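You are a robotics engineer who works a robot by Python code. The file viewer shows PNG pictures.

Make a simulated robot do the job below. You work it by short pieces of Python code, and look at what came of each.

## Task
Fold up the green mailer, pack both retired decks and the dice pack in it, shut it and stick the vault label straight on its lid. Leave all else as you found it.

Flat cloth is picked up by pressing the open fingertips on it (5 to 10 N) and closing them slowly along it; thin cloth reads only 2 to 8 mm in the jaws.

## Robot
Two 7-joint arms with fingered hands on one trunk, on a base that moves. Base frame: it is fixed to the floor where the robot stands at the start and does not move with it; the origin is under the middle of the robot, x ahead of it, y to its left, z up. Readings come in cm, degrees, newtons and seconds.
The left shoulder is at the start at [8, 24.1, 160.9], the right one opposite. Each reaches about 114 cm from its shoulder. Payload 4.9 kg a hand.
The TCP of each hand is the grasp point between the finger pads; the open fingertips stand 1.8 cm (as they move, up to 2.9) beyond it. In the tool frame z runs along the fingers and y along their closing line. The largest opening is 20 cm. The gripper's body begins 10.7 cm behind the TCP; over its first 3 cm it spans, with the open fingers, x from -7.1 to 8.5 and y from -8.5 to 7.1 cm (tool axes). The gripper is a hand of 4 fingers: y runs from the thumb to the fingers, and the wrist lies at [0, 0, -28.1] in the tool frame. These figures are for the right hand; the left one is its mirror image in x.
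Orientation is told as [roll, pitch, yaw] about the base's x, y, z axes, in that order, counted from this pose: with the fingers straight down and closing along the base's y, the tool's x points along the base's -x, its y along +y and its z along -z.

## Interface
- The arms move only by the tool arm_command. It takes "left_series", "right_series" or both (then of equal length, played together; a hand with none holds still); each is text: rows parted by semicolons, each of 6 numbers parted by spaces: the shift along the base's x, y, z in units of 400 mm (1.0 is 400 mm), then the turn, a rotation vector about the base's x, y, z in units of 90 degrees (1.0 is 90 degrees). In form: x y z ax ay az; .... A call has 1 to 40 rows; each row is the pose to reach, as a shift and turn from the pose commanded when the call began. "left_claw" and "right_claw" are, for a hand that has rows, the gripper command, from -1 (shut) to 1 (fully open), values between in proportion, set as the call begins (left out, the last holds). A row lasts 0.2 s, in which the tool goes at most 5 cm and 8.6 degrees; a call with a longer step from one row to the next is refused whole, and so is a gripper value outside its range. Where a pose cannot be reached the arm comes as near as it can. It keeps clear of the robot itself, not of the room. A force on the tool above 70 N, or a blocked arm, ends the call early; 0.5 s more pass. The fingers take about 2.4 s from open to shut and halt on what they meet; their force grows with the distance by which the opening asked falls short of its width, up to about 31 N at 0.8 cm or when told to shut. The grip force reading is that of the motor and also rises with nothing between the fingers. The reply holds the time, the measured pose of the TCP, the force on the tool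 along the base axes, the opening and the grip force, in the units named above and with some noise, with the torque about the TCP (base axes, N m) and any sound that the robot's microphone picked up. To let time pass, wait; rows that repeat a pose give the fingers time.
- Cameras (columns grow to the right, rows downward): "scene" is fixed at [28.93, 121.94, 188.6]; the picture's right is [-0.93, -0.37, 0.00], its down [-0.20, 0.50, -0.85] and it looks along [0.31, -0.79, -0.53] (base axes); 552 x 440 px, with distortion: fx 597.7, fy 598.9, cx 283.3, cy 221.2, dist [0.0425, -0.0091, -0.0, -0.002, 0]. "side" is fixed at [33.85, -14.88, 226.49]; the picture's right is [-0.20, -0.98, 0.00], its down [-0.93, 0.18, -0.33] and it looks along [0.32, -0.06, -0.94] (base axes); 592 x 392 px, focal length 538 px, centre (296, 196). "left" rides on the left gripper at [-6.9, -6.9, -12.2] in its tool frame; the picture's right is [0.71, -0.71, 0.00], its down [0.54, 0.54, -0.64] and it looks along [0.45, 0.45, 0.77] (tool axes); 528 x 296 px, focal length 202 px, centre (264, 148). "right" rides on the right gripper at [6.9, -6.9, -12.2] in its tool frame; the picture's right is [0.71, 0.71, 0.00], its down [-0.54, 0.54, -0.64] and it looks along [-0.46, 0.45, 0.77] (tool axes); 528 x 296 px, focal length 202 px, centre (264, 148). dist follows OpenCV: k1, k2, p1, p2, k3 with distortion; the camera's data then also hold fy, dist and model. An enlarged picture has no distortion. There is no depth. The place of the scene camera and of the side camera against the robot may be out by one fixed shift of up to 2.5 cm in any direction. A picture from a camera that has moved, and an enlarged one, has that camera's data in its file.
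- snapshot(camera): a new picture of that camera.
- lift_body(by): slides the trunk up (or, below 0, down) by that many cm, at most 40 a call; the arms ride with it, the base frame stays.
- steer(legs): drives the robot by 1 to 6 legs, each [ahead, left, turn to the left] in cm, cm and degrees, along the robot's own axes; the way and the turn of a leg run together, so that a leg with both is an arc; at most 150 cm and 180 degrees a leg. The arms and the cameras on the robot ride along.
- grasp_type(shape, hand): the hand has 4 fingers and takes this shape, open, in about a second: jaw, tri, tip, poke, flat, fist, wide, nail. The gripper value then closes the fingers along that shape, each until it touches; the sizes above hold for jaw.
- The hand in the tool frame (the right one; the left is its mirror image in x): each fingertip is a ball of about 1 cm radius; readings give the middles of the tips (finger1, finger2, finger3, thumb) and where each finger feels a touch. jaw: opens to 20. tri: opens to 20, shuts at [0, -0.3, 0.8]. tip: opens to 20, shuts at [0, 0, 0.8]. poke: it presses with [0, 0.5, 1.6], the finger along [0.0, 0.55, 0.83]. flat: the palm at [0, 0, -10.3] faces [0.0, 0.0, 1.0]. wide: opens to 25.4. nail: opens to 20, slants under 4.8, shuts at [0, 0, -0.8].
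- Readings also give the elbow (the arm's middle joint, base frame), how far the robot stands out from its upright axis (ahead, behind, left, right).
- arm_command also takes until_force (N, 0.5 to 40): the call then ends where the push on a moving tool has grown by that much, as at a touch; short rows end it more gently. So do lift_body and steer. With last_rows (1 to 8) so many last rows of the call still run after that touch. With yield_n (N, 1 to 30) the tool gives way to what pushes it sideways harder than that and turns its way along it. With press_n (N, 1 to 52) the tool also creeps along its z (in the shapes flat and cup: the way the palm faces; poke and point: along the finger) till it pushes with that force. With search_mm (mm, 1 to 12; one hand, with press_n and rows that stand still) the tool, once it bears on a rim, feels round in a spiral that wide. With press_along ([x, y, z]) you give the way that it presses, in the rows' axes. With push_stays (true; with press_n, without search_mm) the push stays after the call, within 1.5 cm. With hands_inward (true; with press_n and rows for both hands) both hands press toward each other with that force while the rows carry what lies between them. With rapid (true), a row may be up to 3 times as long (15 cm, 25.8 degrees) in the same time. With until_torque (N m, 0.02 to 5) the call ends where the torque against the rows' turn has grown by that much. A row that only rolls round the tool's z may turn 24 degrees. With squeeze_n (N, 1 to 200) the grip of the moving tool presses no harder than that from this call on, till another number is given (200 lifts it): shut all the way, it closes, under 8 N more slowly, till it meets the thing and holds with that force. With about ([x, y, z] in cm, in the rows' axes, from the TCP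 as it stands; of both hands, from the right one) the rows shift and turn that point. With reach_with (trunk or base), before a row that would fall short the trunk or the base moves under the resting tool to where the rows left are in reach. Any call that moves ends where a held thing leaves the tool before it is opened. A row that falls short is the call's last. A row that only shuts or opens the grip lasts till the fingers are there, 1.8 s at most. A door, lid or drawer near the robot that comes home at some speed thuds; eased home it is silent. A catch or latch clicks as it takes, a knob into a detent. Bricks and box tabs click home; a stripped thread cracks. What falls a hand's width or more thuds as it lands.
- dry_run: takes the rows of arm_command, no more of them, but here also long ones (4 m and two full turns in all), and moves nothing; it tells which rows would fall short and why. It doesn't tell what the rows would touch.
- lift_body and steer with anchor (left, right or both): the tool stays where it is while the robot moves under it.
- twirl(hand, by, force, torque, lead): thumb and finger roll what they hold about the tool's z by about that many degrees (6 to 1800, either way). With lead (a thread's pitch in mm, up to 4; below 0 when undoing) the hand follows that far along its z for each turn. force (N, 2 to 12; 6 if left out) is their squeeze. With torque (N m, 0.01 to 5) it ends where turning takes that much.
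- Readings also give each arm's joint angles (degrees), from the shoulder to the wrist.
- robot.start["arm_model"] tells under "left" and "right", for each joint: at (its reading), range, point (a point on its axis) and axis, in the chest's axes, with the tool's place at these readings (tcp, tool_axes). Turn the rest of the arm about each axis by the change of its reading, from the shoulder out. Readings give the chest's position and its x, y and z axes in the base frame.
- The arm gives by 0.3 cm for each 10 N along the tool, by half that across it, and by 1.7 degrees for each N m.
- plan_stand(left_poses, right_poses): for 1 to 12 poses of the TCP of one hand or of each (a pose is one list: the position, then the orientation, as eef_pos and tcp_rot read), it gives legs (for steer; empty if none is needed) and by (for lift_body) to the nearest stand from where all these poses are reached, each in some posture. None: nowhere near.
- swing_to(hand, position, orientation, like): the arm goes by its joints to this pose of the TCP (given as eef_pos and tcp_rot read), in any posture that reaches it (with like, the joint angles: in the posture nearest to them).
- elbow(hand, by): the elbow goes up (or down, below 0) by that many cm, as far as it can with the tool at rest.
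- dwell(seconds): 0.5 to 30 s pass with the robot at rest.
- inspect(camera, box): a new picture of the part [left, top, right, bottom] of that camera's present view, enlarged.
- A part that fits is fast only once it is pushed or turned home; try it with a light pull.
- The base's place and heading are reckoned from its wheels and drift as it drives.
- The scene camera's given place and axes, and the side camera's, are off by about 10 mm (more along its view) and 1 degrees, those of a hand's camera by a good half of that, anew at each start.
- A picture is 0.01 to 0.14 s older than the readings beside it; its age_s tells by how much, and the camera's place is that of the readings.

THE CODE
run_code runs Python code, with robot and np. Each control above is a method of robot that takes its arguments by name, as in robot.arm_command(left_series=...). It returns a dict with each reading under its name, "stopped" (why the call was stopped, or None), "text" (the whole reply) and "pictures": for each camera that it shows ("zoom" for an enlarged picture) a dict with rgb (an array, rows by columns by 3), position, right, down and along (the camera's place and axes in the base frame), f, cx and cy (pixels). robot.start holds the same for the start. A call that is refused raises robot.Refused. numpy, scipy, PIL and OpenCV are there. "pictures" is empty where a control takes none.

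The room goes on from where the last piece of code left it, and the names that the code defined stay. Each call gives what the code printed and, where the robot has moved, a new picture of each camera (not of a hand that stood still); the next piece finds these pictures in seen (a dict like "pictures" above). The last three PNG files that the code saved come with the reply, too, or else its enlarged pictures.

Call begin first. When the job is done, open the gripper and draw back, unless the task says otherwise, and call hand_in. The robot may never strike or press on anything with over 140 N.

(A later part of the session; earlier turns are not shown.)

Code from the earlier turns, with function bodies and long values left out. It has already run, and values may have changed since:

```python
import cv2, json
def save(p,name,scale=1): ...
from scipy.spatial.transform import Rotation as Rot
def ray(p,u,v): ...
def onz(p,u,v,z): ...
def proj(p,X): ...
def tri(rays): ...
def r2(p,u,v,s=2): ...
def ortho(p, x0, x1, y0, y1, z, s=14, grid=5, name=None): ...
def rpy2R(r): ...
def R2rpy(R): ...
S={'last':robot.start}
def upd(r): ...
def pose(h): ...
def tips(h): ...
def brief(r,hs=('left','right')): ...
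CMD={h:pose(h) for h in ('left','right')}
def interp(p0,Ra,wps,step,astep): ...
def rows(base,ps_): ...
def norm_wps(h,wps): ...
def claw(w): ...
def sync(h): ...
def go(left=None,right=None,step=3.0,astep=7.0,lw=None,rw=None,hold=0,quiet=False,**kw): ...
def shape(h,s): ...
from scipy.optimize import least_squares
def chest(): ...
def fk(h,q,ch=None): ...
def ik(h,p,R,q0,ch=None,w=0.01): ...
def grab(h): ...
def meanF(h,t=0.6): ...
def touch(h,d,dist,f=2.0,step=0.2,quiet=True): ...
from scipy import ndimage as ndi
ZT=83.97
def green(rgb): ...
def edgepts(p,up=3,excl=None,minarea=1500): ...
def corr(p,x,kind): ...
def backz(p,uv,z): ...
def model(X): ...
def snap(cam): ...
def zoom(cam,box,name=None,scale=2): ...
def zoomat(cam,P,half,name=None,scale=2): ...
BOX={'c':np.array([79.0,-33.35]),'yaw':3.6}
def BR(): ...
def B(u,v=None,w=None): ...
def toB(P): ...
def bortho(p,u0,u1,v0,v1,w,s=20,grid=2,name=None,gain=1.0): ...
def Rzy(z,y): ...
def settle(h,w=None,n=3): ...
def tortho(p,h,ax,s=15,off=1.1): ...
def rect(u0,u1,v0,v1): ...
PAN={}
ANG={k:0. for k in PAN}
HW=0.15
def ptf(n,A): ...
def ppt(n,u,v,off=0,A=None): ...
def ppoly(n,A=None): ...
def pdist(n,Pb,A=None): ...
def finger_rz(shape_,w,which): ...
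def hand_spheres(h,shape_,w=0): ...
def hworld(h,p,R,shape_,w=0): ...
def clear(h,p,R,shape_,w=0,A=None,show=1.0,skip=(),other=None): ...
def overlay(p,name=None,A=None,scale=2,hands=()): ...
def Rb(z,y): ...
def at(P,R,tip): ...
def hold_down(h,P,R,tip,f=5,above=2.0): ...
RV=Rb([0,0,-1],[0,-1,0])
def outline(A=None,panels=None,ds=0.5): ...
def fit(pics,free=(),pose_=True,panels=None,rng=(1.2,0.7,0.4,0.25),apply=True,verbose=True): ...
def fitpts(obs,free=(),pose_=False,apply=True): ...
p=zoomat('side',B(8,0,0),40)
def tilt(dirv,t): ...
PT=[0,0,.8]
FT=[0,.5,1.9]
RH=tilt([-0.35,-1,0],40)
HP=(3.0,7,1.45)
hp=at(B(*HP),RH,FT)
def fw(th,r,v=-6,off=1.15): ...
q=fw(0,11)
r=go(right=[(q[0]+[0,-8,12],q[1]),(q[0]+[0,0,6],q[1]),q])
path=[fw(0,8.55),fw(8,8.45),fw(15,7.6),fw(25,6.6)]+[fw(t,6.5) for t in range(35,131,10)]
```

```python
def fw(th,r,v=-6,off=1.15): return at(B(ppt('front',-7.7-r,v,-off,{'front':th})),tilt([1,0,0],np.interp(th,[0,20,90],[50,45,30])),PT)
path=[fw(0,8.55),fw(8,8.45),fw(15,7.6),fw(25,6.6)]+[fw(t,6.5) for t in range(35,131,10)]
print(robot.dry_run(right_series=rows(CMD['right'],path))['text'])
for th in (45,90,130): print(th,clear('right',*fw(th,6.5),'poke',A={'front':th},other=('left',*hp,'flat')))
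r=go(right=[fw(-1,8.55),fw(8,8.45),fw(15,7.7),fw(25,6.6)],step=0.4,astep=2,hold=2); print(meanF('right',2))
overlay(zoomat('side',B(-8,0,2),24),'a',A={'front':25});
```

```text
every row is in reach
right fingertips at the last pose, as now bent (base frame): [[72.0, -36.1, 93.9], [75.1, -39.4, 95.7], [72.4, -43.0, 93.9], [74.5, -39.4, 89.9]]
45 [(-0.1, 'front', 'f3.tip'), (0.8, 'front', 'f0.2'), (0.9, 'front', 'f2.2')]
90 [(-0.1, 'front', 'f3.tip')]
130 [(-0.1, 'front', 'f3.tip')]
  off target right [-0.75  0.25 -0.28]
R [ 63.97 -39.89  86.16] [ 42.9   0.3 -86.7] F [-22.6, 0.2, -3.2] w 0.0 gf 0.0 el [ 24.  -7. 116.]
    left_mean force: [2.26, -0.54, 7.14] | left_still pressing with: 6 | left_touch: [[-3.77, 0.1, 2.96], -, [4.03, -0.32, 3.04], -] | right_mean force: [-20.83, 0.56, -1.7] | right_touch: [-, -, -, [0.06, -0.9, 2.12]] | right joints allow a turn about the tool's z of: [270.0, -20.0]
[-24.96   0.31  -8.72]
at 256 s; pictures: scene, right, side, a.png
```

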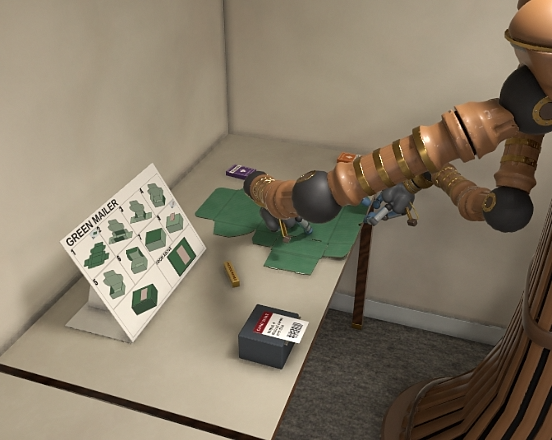

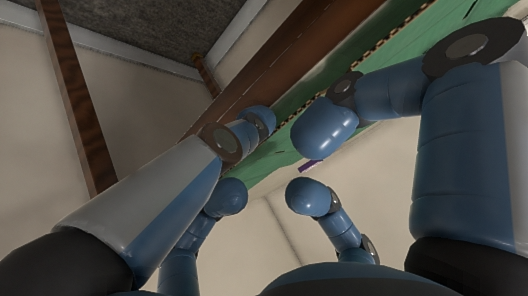

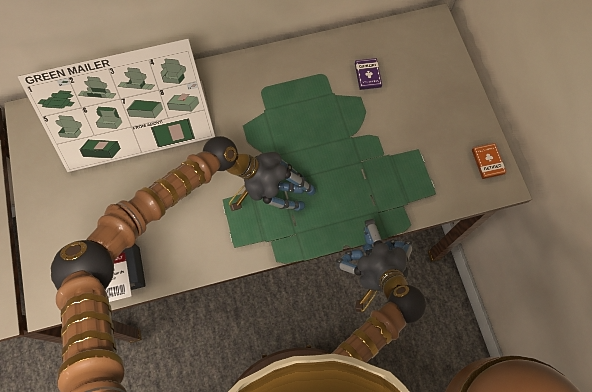

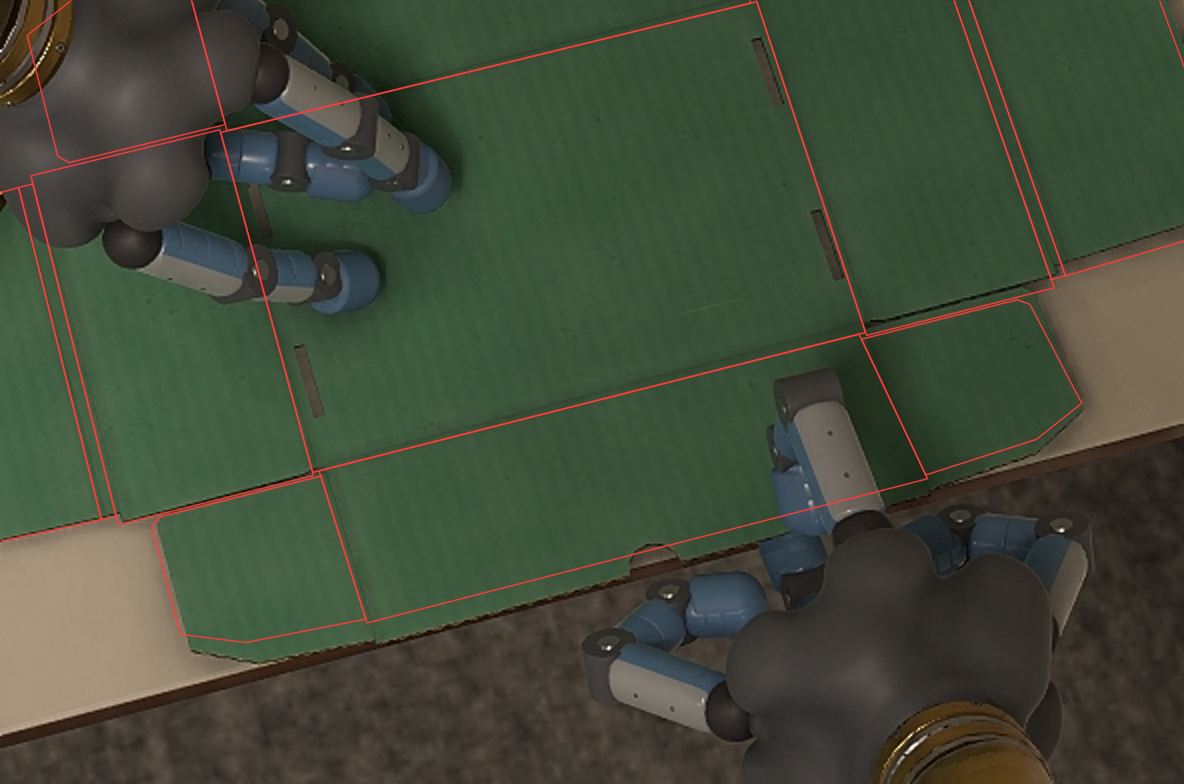

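```python
print(S['last']['right_fingertips'],toB(tips('right'))[3])
r=go(right=[CMD['right'][0]+BR()@[-1.0,0,0.3]],step=0.3,hold=3); print(r['right_fingertips'],toB(tips('right'))[3]); print(meanF('right',2))
overlay(zoom('right',[150,30,400,230]),'a',hands=('right',),A={'front':20});
```

```text
[[3.38, -0.03, -3.74], [-0.03, 3.44, -3.89], [-3.46, 0.01, -3.79], [0.04, -0.23, 1.04]] [-15.13  -5.75   0.98]
R [ 63.76 -40.06  86.56] [ 44.1   0.2 -86.9] F [-1.2, 0.1, -1.9] w 0.0 gf 0.0 el [ 23.  -7. 117.]
    left_mean force: [-0.32, -1.04, 5.45] | left_still pressing with: 6 | left_touch: [[-3.38, -0.17, 3.04], -, -, -] | right_mean force: [-0.56, -0.21, -1.93] | right_touch: [-, -, -, [0.0, 0.97, 0.29]] | right joints allow a turn about the tool's z of: [270.0, -20.0]
[[3.38, -0.03, -3.74], [-0.03, 3.44, -3.89], [-3.46, 0.01, -3.79], [0.05, 0.16, 0.71]] [-15.07  -5.81   2.19]
[-0.52 -0.23 -1.78]
at 260 s; pictures: scene, right, side, a.png
```

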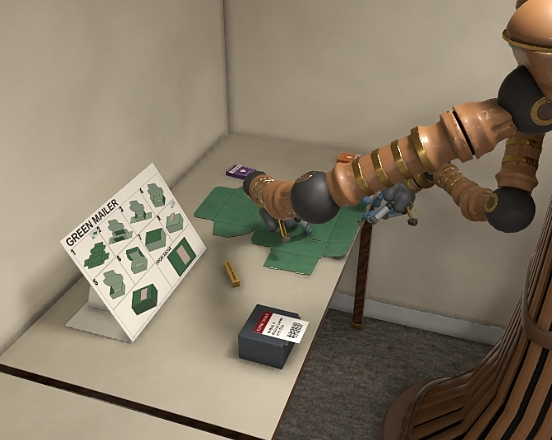

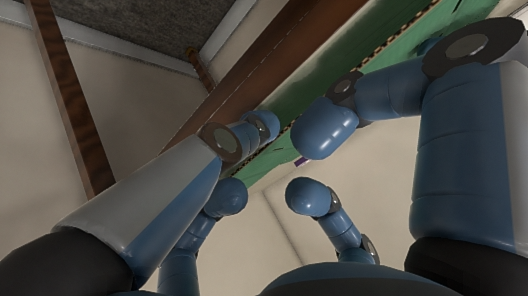

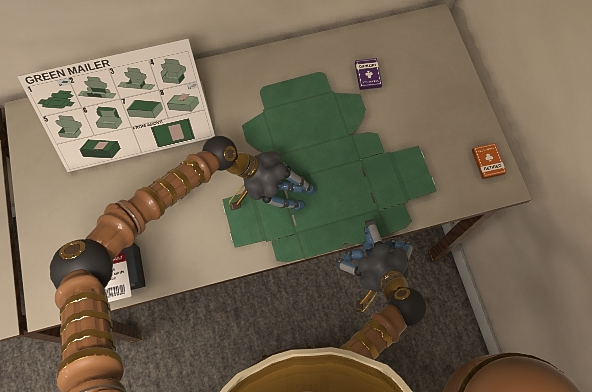

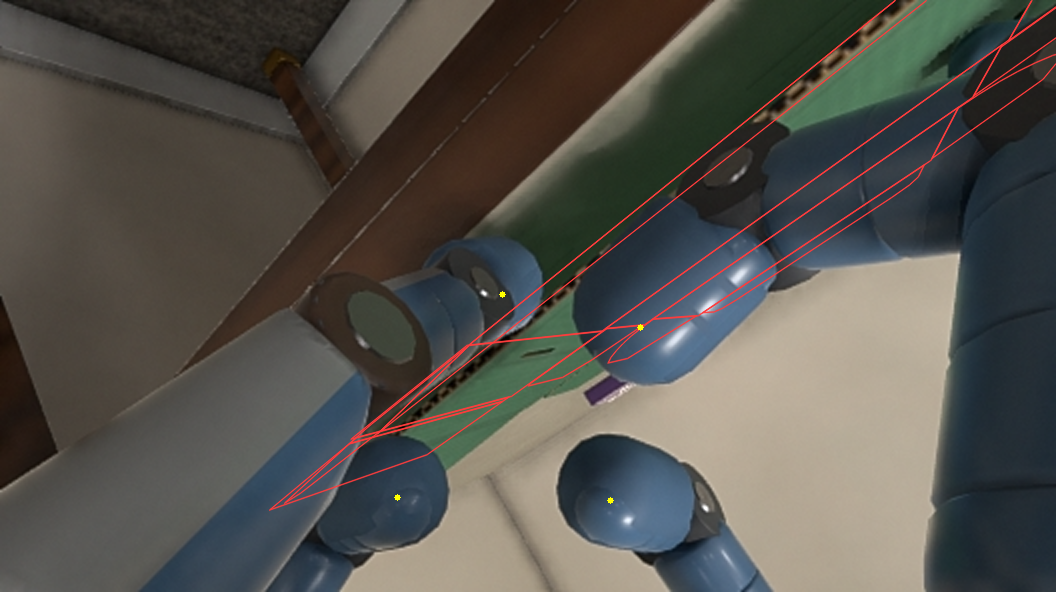

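```python
r=go(left=[(None,None)],hold=6,press_n=15,press_along=[0,0,-1],push_stays=True)
ANG['front']=22; BOX['yaw']+=3; BOX['c']+=[0.4,0.1]
p=zoomat('side',B(8,0,0),40); fit([p],free=('front',),rng=(2,1.2,.7,.4,.25)); overlay(p,'a');
```

```text
L [ 82.53 -24.21  86.53] [ 40.    0.5 164.5] F [0.9, 2.6, 17.0] w 19.53 gf 0.1 el [ 61.  21. 125.]
    left_mean force: [0.61, 1.81, 12.02] | left_still pressing with: 15 | left_touch: [[-3.68, 0.14, 2.94], -, [3.78, -0.02, 3.01], -] | right_mean force: [-1.2, -0.6, -2.11] | right_touch: [-, -, -, [0.08, 0.73, 0.89]] | left joints allow a turn about the tool's z of: [90.0, -270.0]
fit c [ 79.73 -33.5 ] yaw 4.98 {'front': 19.8} n 392 med 0.069 {'sideL': 17, 'inR': 57, 'spR': 2, 'lid': 10, 'tuck': 43, 'flapR': 40, 'flapL': 37, 'spL': 2, 'sideR': 20, 'efR': 25, 'ebR': 25, 'efL': 25, 'back': 4, 'front': 32, 'floor': 1, 'inL': 52}
at 262 s; pictures: scene, side, a.png
```

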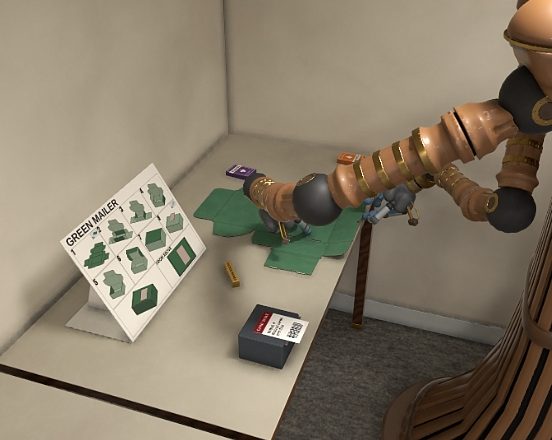

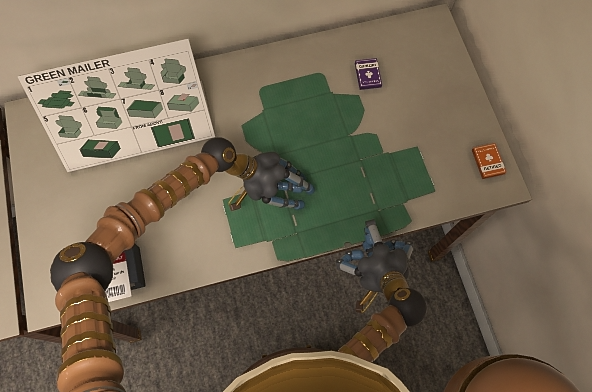

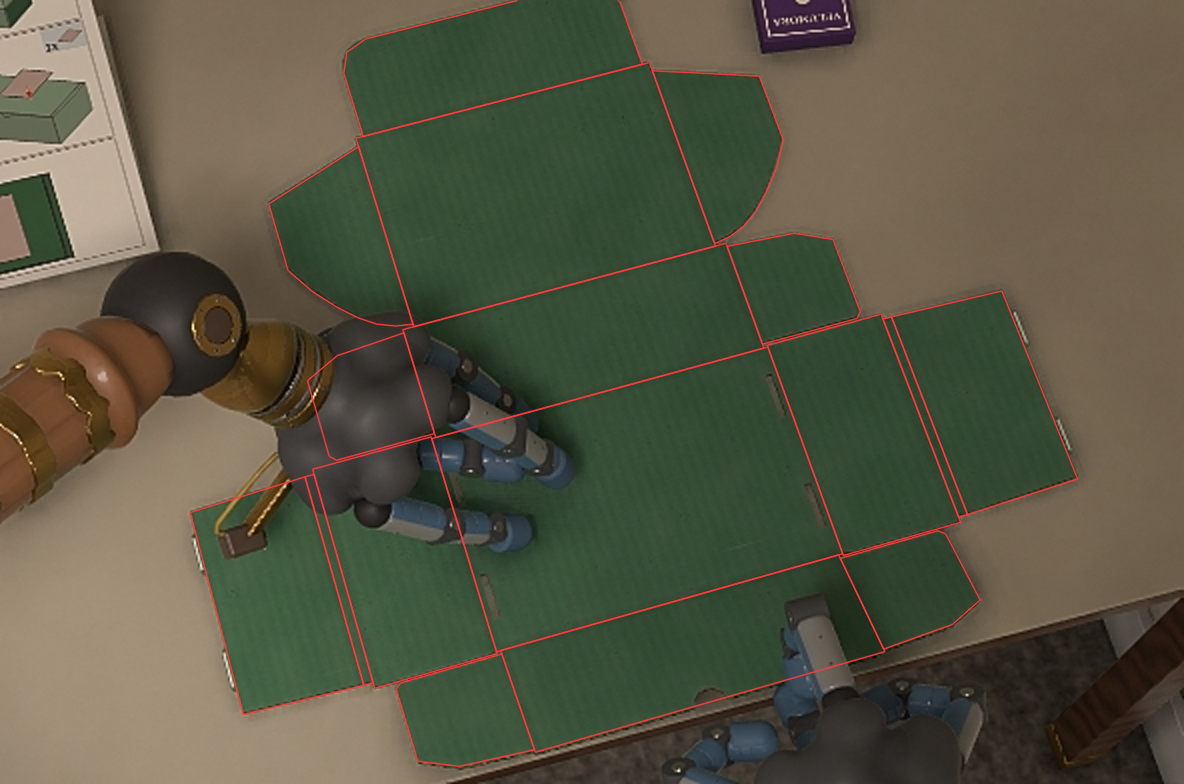

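```python
print(toB(tips('right'))[3])
def fw(th,r,v=-6,off=1.1): return at(B(ppt('front',-7.7-r,v,-off,{'front':th})),tilt([1,0,0],np.interp(th,[0,20,90],[50,45,30])),PT)
for th,rr in [(30,8.0),(45,7.6),(60,7.3)]:
    r=go(right=[fw(th,rr)],step=0.4,astep=2,hold=1,quiet=True); F=meanF('right',1.5); print(th,F,toB(tips('right'))[3],S['last'].get('right_touch'))
ANG['front']=60
p=zoomat('side',B(0,0,0),32); fit([p],free=('front',)); overlay(p,'a')
r=go(right=[fw(45,7.3),fw(30,7.3),fw(22,9.5)],step=0.4,astep=2,hold=1)
ANG['front']=40
p=zoomat('side',B(0,0,0),32); fit([p],free=('front',),rng=(2,1.2,.7,.4,.25)); overlay(p,'b');
```

```text
[-16.02  -5.16   1.98]
30 [-1.89  0.17 -2.85] [-15.24  -5.97   3.  ] [None, None, None, [0.02, 0.71, 0.96]]
45 [-3.08 -2.73 -1.75] [-13.88  -5.9    4.68] [None, None, None, [-0.01, 0.83, 0.87]]
60 [-2.75 -1.66 -1.1 ] [-12.59  -6.09   5.75] [None, None, None, [0.04, 0.64, 0.75]]
fit c [ 80.65 -33.92] yaw 8.59 {'front': 50.8} n 306 med 0.056 {'sideL': 15, 'inR': 58, 'spR': 2, 'lid': 3, 'flapR': 7, 'flapL': 29, 'spL': 1, 'sideR': 20, 'efR': 24, 'ebR': 26, 'efL': 25, 'back': 3, 'front': 37, 'floor': 4, 'inL': 52}
R [ 64.35 -42.34  87.18] [ 44.4  -0.1 -81.6] F [0.2, 0.2, -0.3] w 0.0 gf 0.2 el [ 24. -10. 114.]
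    left_still pressing with: 15 | left_touch: [[-3.63, -0.01, 2.98], -, [3.65, -0.18, 3.06], -] | right joints allow a turn about the tool's z of: [260.0, -30.0]
fit c [ 80.9  -34.03] yaw 9.66 {'front': 30.5} n 310 med 0.054 {'sideL': 16, 'inR': 58, 'spR': 2, 'lid': 3, 'flapR': 9, 'flapL': 33, 'spL': 2, 'sideR': 20, 'efR': 25, 'ebR': 26, 'efL': 25, 'back': 1, 'front': 34, 'floor': 4, 'inL': 52}
at 275 s; pictures: scene, right, side, a.png, b.png
```

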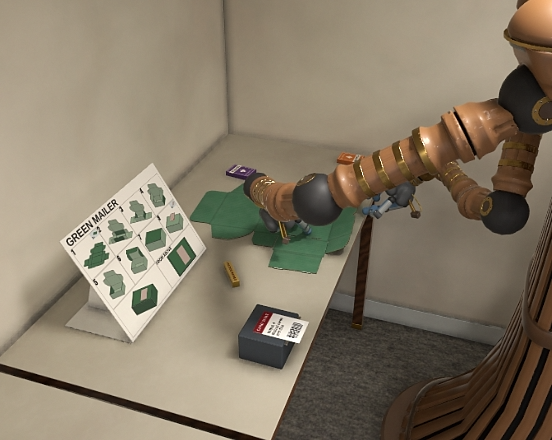

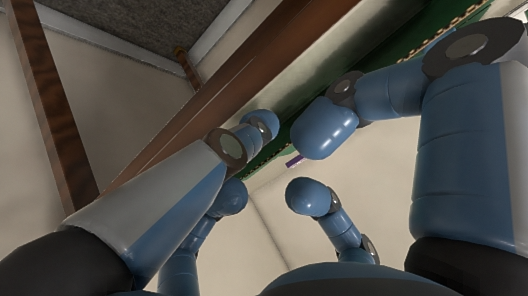

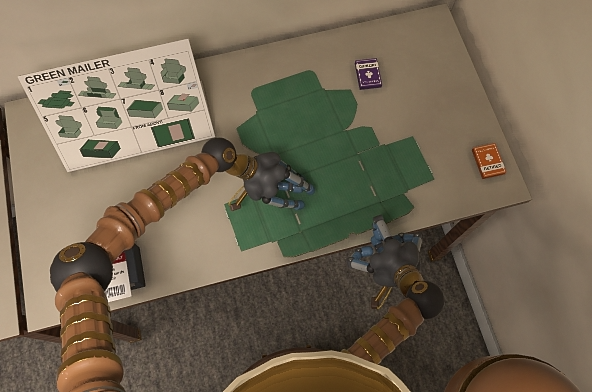

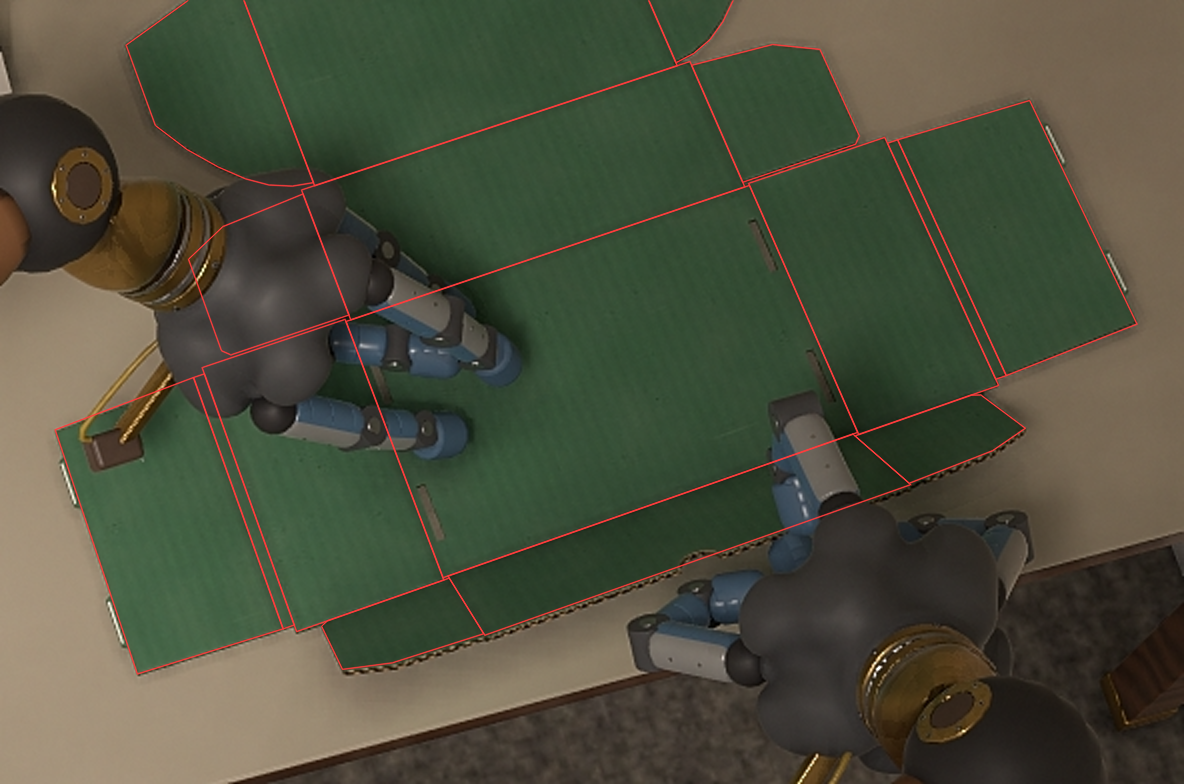

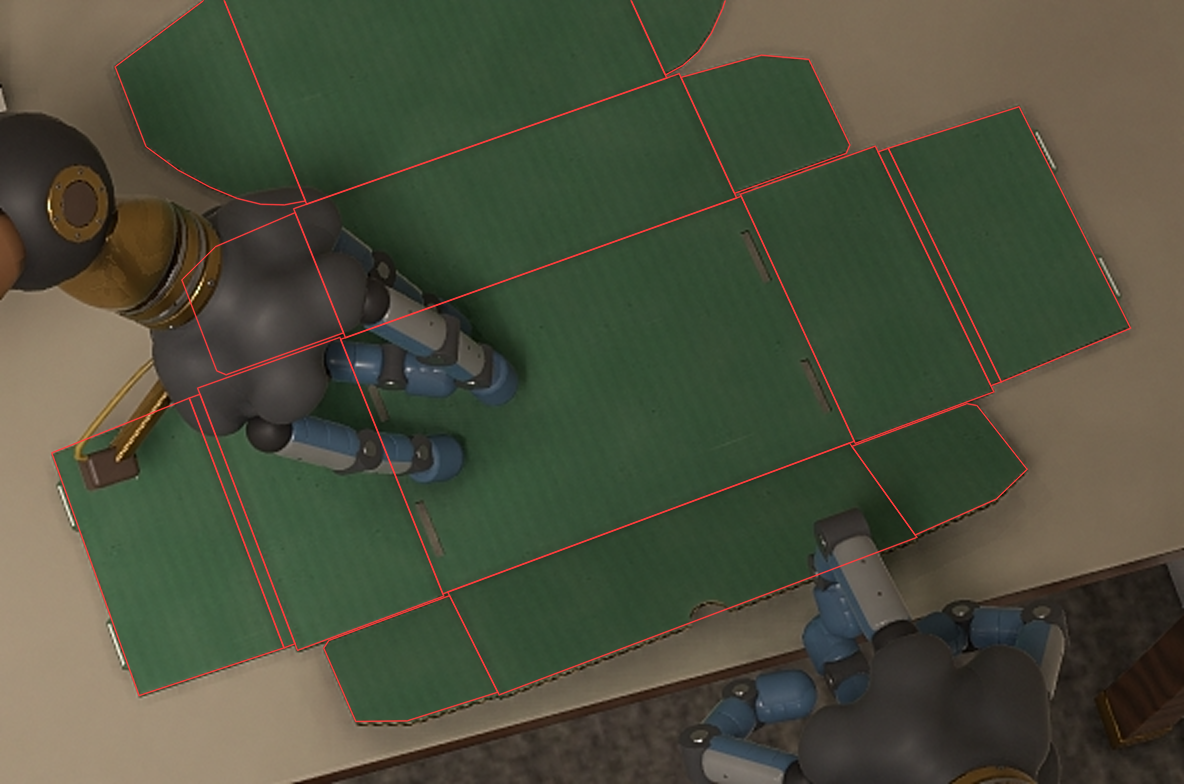

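```python
def fw(th,r,v=3.2,off=1.1): return at(B(ppt('front',-7.7-r,v,-off,{'front':th})),tilt([1,0,0],np.interp(th,[0,20,90],[50,45,35])),PT)
RH=tilt([-0.3,-1,0],42); HP=(2.8,2.5,1.45); hp=at(B(*HP),RH,FT)
for th in (30,60,90,115):
    A={'front':th}; print(th,clear('right',*fw(th,7.0),'poke',A=A,other=('left',*hp,'flat')),clear('left',*hp,'flat',A=A,skip=('floor',)))
go(left=[CMD['left'][0]+[0,0,2.5]],quiet=True)
hold_down('left',B(*HP),RH,FT,f=25,above=2.5)
r=go(right=[fw(22,10,-6),fw(22,10)],step=2)
p=zoomat('side',B(0,0,0),32); fit([p],free=('front',))
path=[fw(25,7.4)]+[fw(t,7.0) for t in range(35,121,10)]
print(robot.dry_run(right_series=rows(CMD['right'],path))['text'])
```

```text
30 [(-0.2, 'front', 'f3.tip')] [(0.3, 'table', 'f0.tip'), (0.8, 'back', 'f2.2')]
60 [(-0.1, 'front', 'f3.tip')] [(0.3, 'table', 'f0.tip'), (0.8, 'back', 'f2.2')]
90 [(-0.2, 'front', 'f3.tip')] [(0.3, 'table', 'f0.tip'), (0.8, 'back', 'f2.2')]
115 [(-0.1, 'front', 'f3.tip'), (3.9, 'other f0.1', 'f3.tip')] [(0.3, 'table', 'f0.tip'), (0.8, 'back', 'f2.2')]
L [ 83.18 -29.75  86.16] [ 42.8  -0.1 172.3] F [0.0, 0.1, 28.5] w 19.58 gf 0.0 el [ 60.  17. 124.]
    left_mean force: [0.9, 2.29, 21.15] | left_still pressing with: 25 | left_touch: [[-3.63, 0.33, 2.97], -, [3.61, 0.16, 2.84], -] | right_mean force: [0.03, 0.23, 0.13] | left joints allow a turn about the tool's z of: [100.0, -260.0]
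R [ 62.6  -33.75  87.42] [ 44.8  -0.1 -80.7] F [-0.5, -0.4, -0.1] w 0.0 gf 0.1 el [ 21.  -4. 119.]
    left_still pressing with: 25 | left_touch: [[-3.61, -0.09, 2.98], -, [3.6, -0.21, 3.0], -] | right joints allow a turn about the tool's z of: [280.0, -10.0]
fit c [ 80.87 -34.04] yaw 9.70 {'front': 30.6} n 338 med 0.056 {'sideL': 21, 'inR': 58, 'spR': 2, 'lid': 3, 'flapR': 9, 'flapL': 33, 'spL': 4, 'sideR': 20, 'efR': 25, 'ebL': 8, 'ebR': 26, 'efL': 25, 'back': 3, 'front': 37, 'floor': 4, 'inL': 60}
every row is in reach
right fingertips at the last pose, as now bent (base frame): [[71.5, -28.8, 94.5], [74.7, -31.7, 96.6], [72.6, -35.6, 94.5], [74.7, -31.7, 90.8]]
at 281 s; pictures: scene, right, left, side, 246_zoom.png
```

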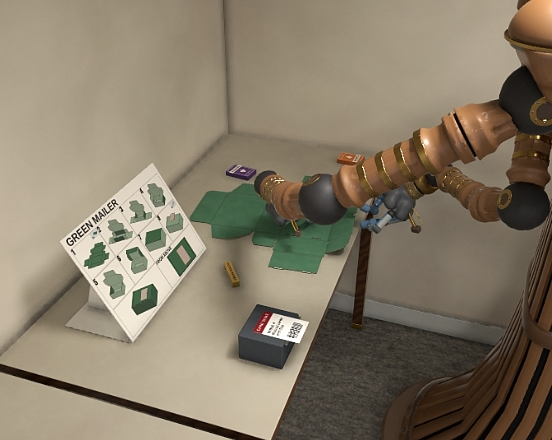

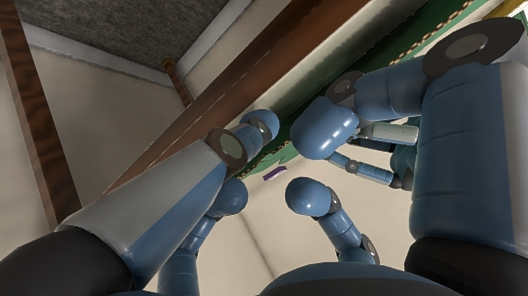

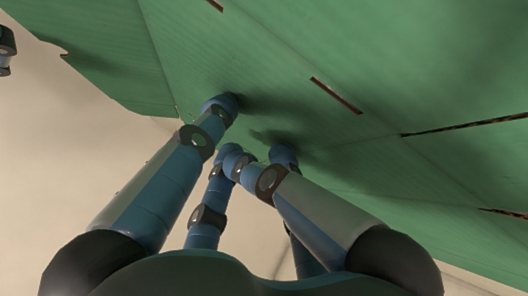

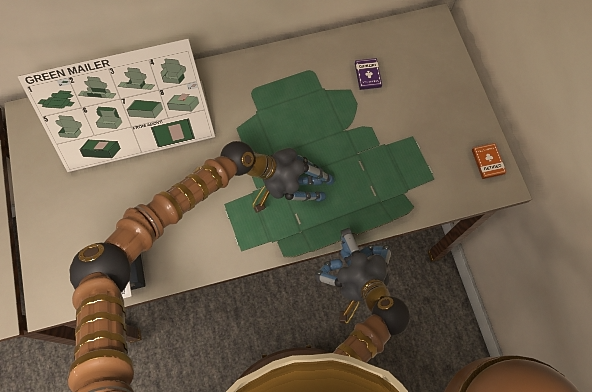

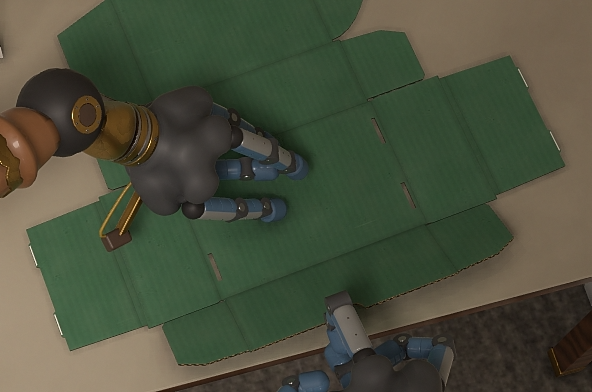

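```python
r=go(right=[fw(25,9),fw(26,7.1)]+[fw(t,7.1) for t in range(35,91,11)],step=0.5,astep=2,hold=1,until_force=9); print(meanF('right',1.5))
ANG['front']=88; p=zoomat('side',B(0,0,0),32); p2=zoomat('scene',B(0,0,0),25); fit([p,p2],free=('front',))
r=go(right=[fw(t,7.1) for t in (98,105,112)],step=0.4,astep=2,hold=1,until_force=9); print(meanF('right',1.5))
ANG['front']=110; p=zoomat('side',B(0,0,0),32); p2=zoomat('scene',B(0,0,0),25); fit([p,p2],free=('front',)); overlay(p2,'a')
r=go(right=[fw(t,7.1) for t in (100,90,80,70)],step=0.5,astep=2,hold=1)
ANG['front']=90; p=zoomat('side',B(0,0,0),32); p2=zoomat('scene',B(0,0,0),25); fit([p,p2],free=('front',)); overlay(p,'b'); overlay(p2,'c');
```

```text
R [ 71.09 -32.31  91.82] [ 35.1   0.1 -80.5] F [-2.3, -0.5, -1.6] w 0.0 gf 0.1 el [ 26.  -6. 118.]
    left_still pressing with: 25 | left_touch: [[-3.45, -0.11, 2.9], -, [3.67, -0.23, 2.83], -] | right_touch: [-, -, -, [-0.02, 0.75, 1.23]] | right joints allow a turn about the tool's z of: [260.0, -60.0]
[-2.49 -0.73 -1.48]
fit c [ 80.84 -34.08] yaw 9.69 {'front': 86.7} n 615 med 0.078 {'sideL': 61, 'inR': 68, 'spR': 2, 'lid': 16, 'flapR': 27, 'flapL': 46, 'spL': 9, 'sideR': 33, 'efR': 24, 'ebL': 33, 'ebR': 25, 'efL': 35, 'back': 5, 'front': 64, 'floor': 50, 'inL': 117}
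R [ 73.73 -31.84  91.64] [ 34.9   0.3 -80.8] F [-2.8, -0.8, -0.6] w 0.0 gf 0.1 el [ 28.  -6. 117.]
    left_still pressing with: 25 | left_touch: [[-3.7, 0.02, 2.94], -, [3.47, -0.07, 2.87], -] | right_touch: [-, -, -, [0.08, 0.05, 1.75]] | right joints allow a turn about the tool's z of: [250.0, -160.0]
[-3.   -0.62 -0.16]
fit c [ 80.89 -34.06] yaw 9.71 {'front': -99.6} n 566 med 0.072 {'sideL': 64, 'inR': 71, 'spR': 3, 'lid': 17, 'flapR': 28, 'flapL': 50, 'spL': 8, 'sideR': 27, 'efR': 13, 'ebL': 35, 'ebR': 26, 'efL': 25, 'back': 4, 'front': 50, 'floor': 29, 'inL': 116}
R [ 68.81 -32.7   90.94] [ 38.    0.  -80.6] F [0.8, -1.1, 0.0] w 0.0 gf 0.1 el [ 23.  -6. 117.]
    left_still pressing with: 25 | left_touch: [[-3.62, 0.01, 2.95], -, [3.57, -0.24, 2.95], -] | right joints allow a turn about the tool's z of: [260.0, -20.0]
fit c [ 80.89 -34.07] yaw 9.67 {'front': 80.3} n 545 med 0.088 {'sideL': 54, 'inR': 71, 'spR': 3, 'lid': 17, 'flapR': 28, 'flapL': 51, 'spL': 8, 'sideR': 19, 'efR': 13, 'ebL': 35, 'ebR': 26, 'efL': 44, 'back': 4, 'front': 31, 'floor': 25, 'inL': 116}
at 296 s; pictures: scene, right, left, side, a.png, b.png, c.png
```

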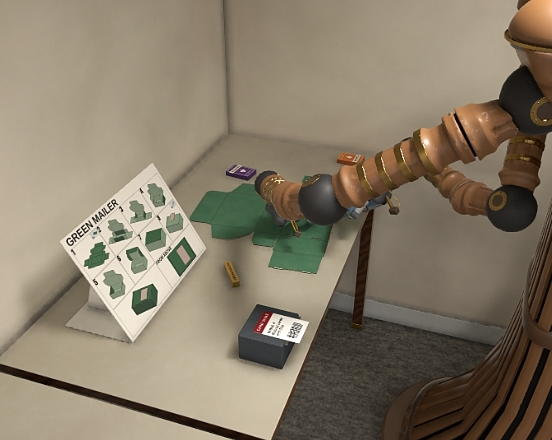

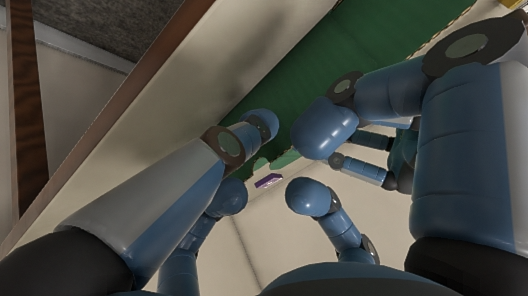

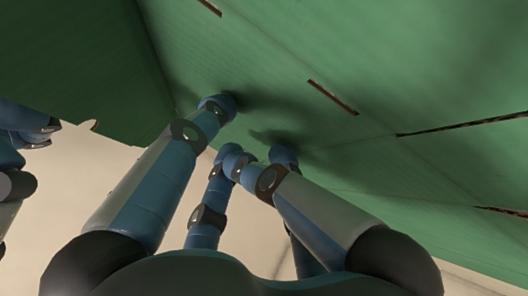

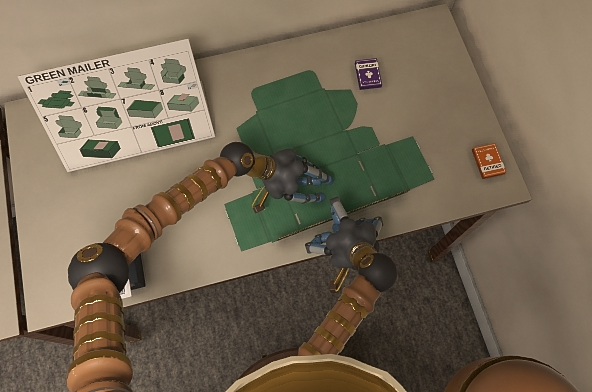

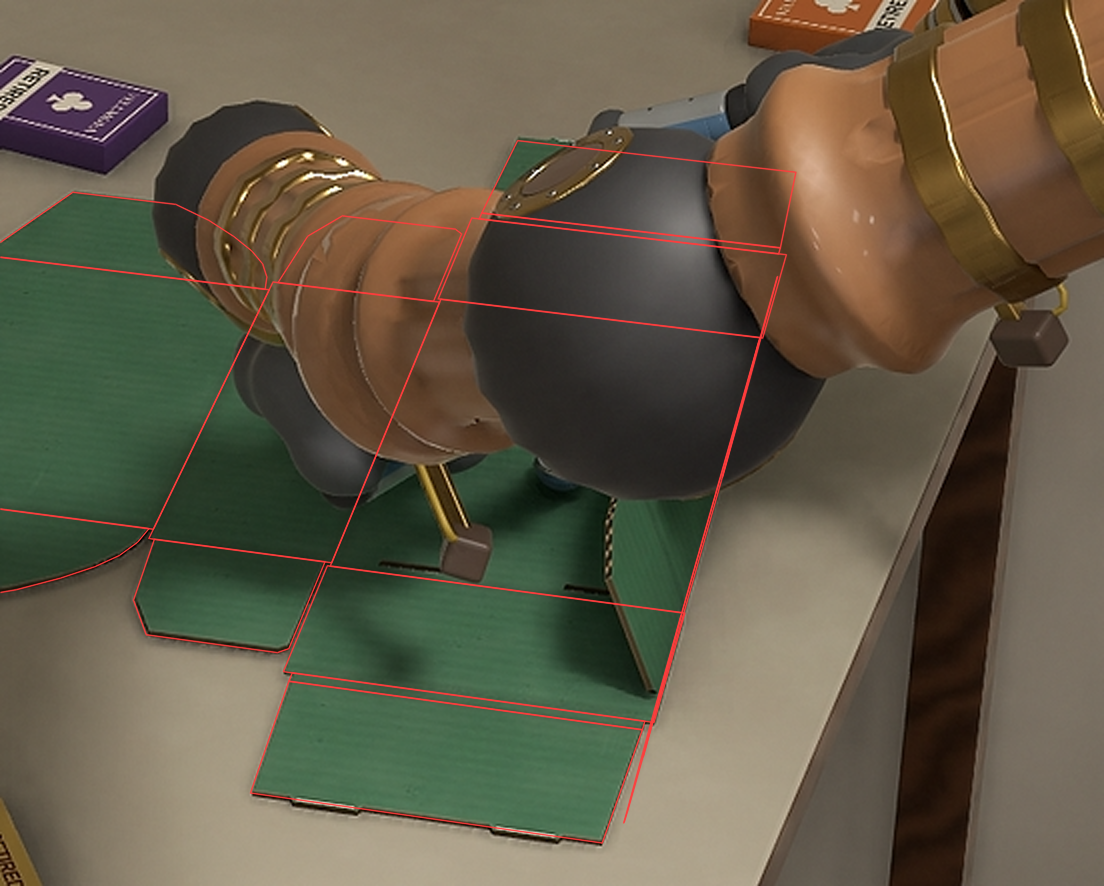

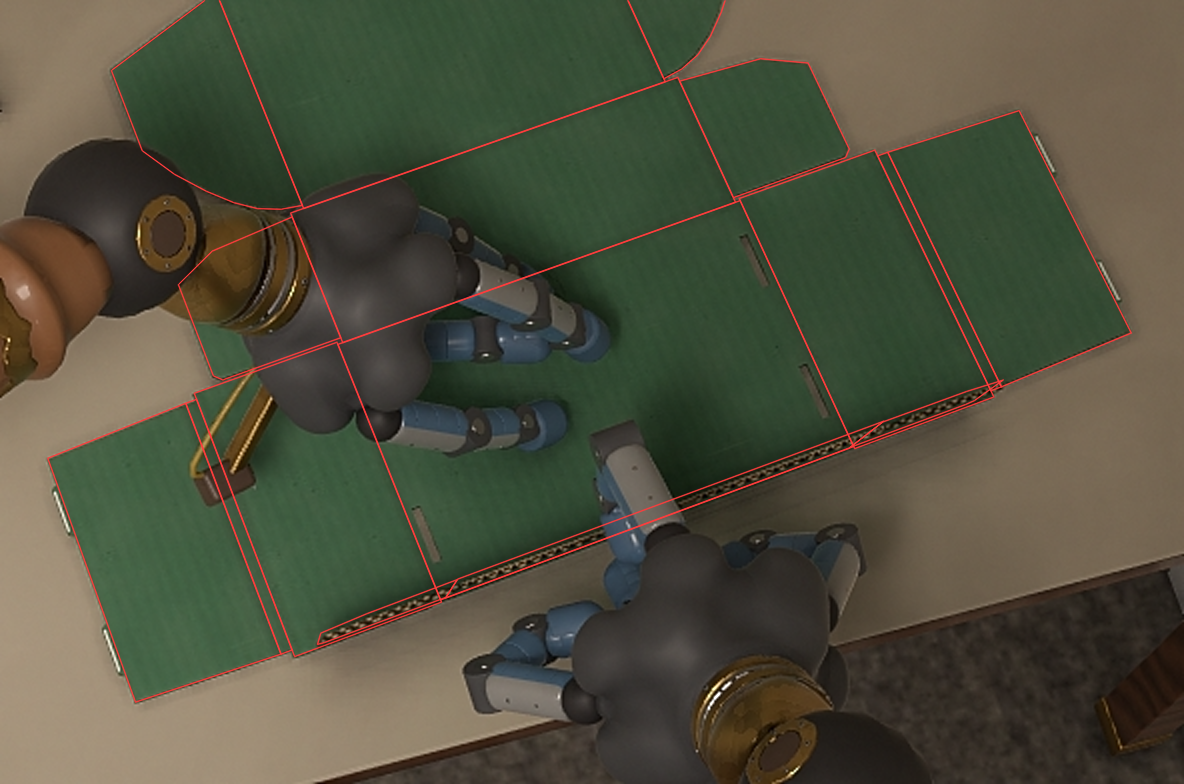

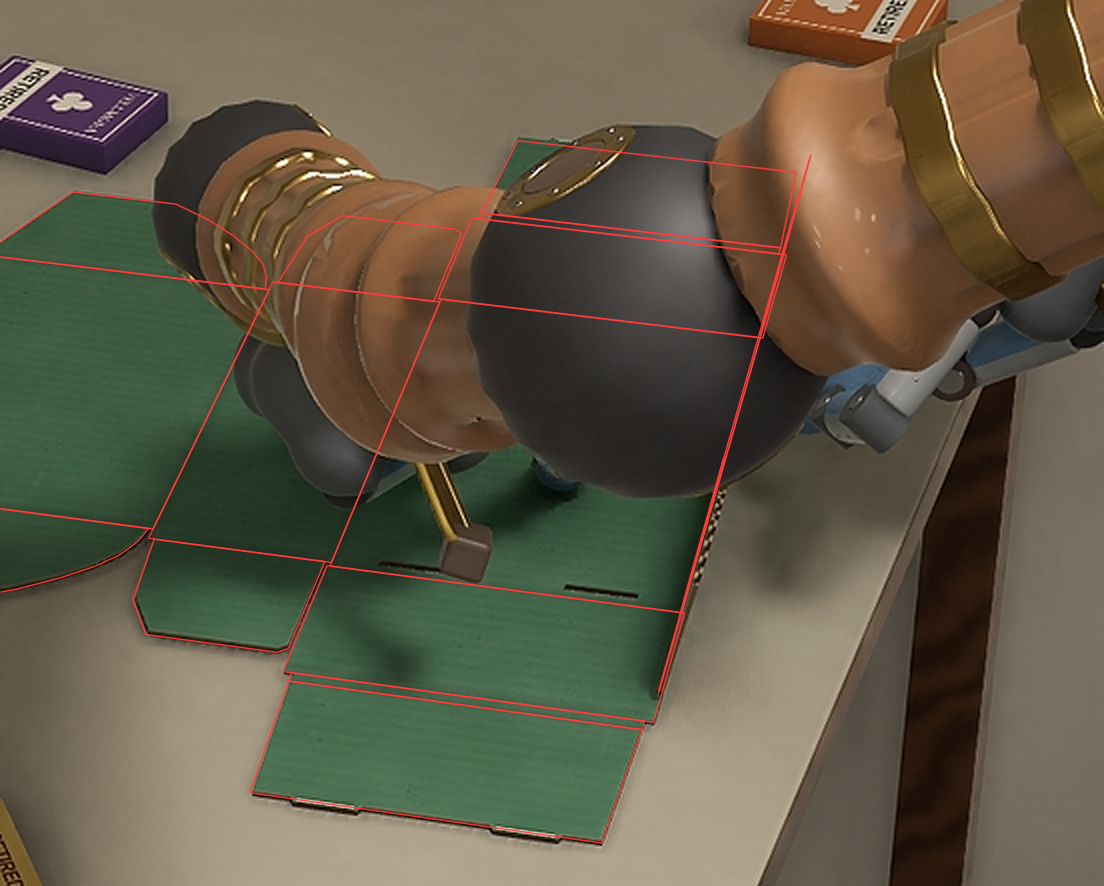

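```python
ANG['front']=79
print(clear('right',*fw(125,7.1),'poke',A={'front':125},other=('left',*pose('left'),'flat')),clear('left',*pose('left'),'flat',A={'front':125},skip=('floor',)))
r=go(right=[fw(t,7.1) for t in (80,90,100,110,118,125)],step=0.4,astep=2,hold=2,until_force=9); print(meanF('right',1.5))
p=zoomat('side',B(-5,-6,4),16); overlay(p,'a',A={'front':122})
r=go(right=[fw(t,7.1) for t in (115,105,95,85,75)],step=0.5,astep=2,hold=1)
p=zoomat('side',B(-5,-10,4),13); overlay(p,'b',A={'front':90});
p=zoomat('scene',B(-5,15,4),10); overlay(p,'c',A={'front':90});
```

```text
[(-0.1, 'front', 'f3.tip'), (2.7, 'other f0.1', 'f3.tip')] [(0.2, 'table', 'f0.tip'), (0.6, 'front', 'f0.0'), (1.0, 'back', 'f2.2')]
R [ 75.35 -31.67  91.21] [ 35.1   0.1 -80.5] F [-3.6, 0.0, 1.1] w 0.0 gf 0.1 el [ 27.  -8. 115.]
    left_mean force: [-2.54, 1.16, 25.13] | left_still pressing with: 25 | left_touch: [[-3.65, 0.0, 2.98], -, [3.56, -0.16, 2.89], -] | right_mean force: [-3.18, -0.24, 0.96] | right_touch: [-, -, -, [0.01, -0.05, 1.92]] | right joints allow a turn about the tool's z of: [250.0, -160.0]
[-2.95  0.37  1.58]
R [ 69.39 -32.46  91.26] [ 37.1   0.3 -80.5] F [0.8, 0.2, -0.4] w 0.0 gf 0.1 el [ 22.  -7. 116.]
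    left_still pressing with: 25 | left_touch: [[-3.48, 0.01, 2.93], -, [3.64, -0.14, 3.06], -] | right joints allow a turn about the tool's z of: [260.0, -20.0]
at 306 s; pictures: scene, right, left, side, a.png, b.png, c.png
```

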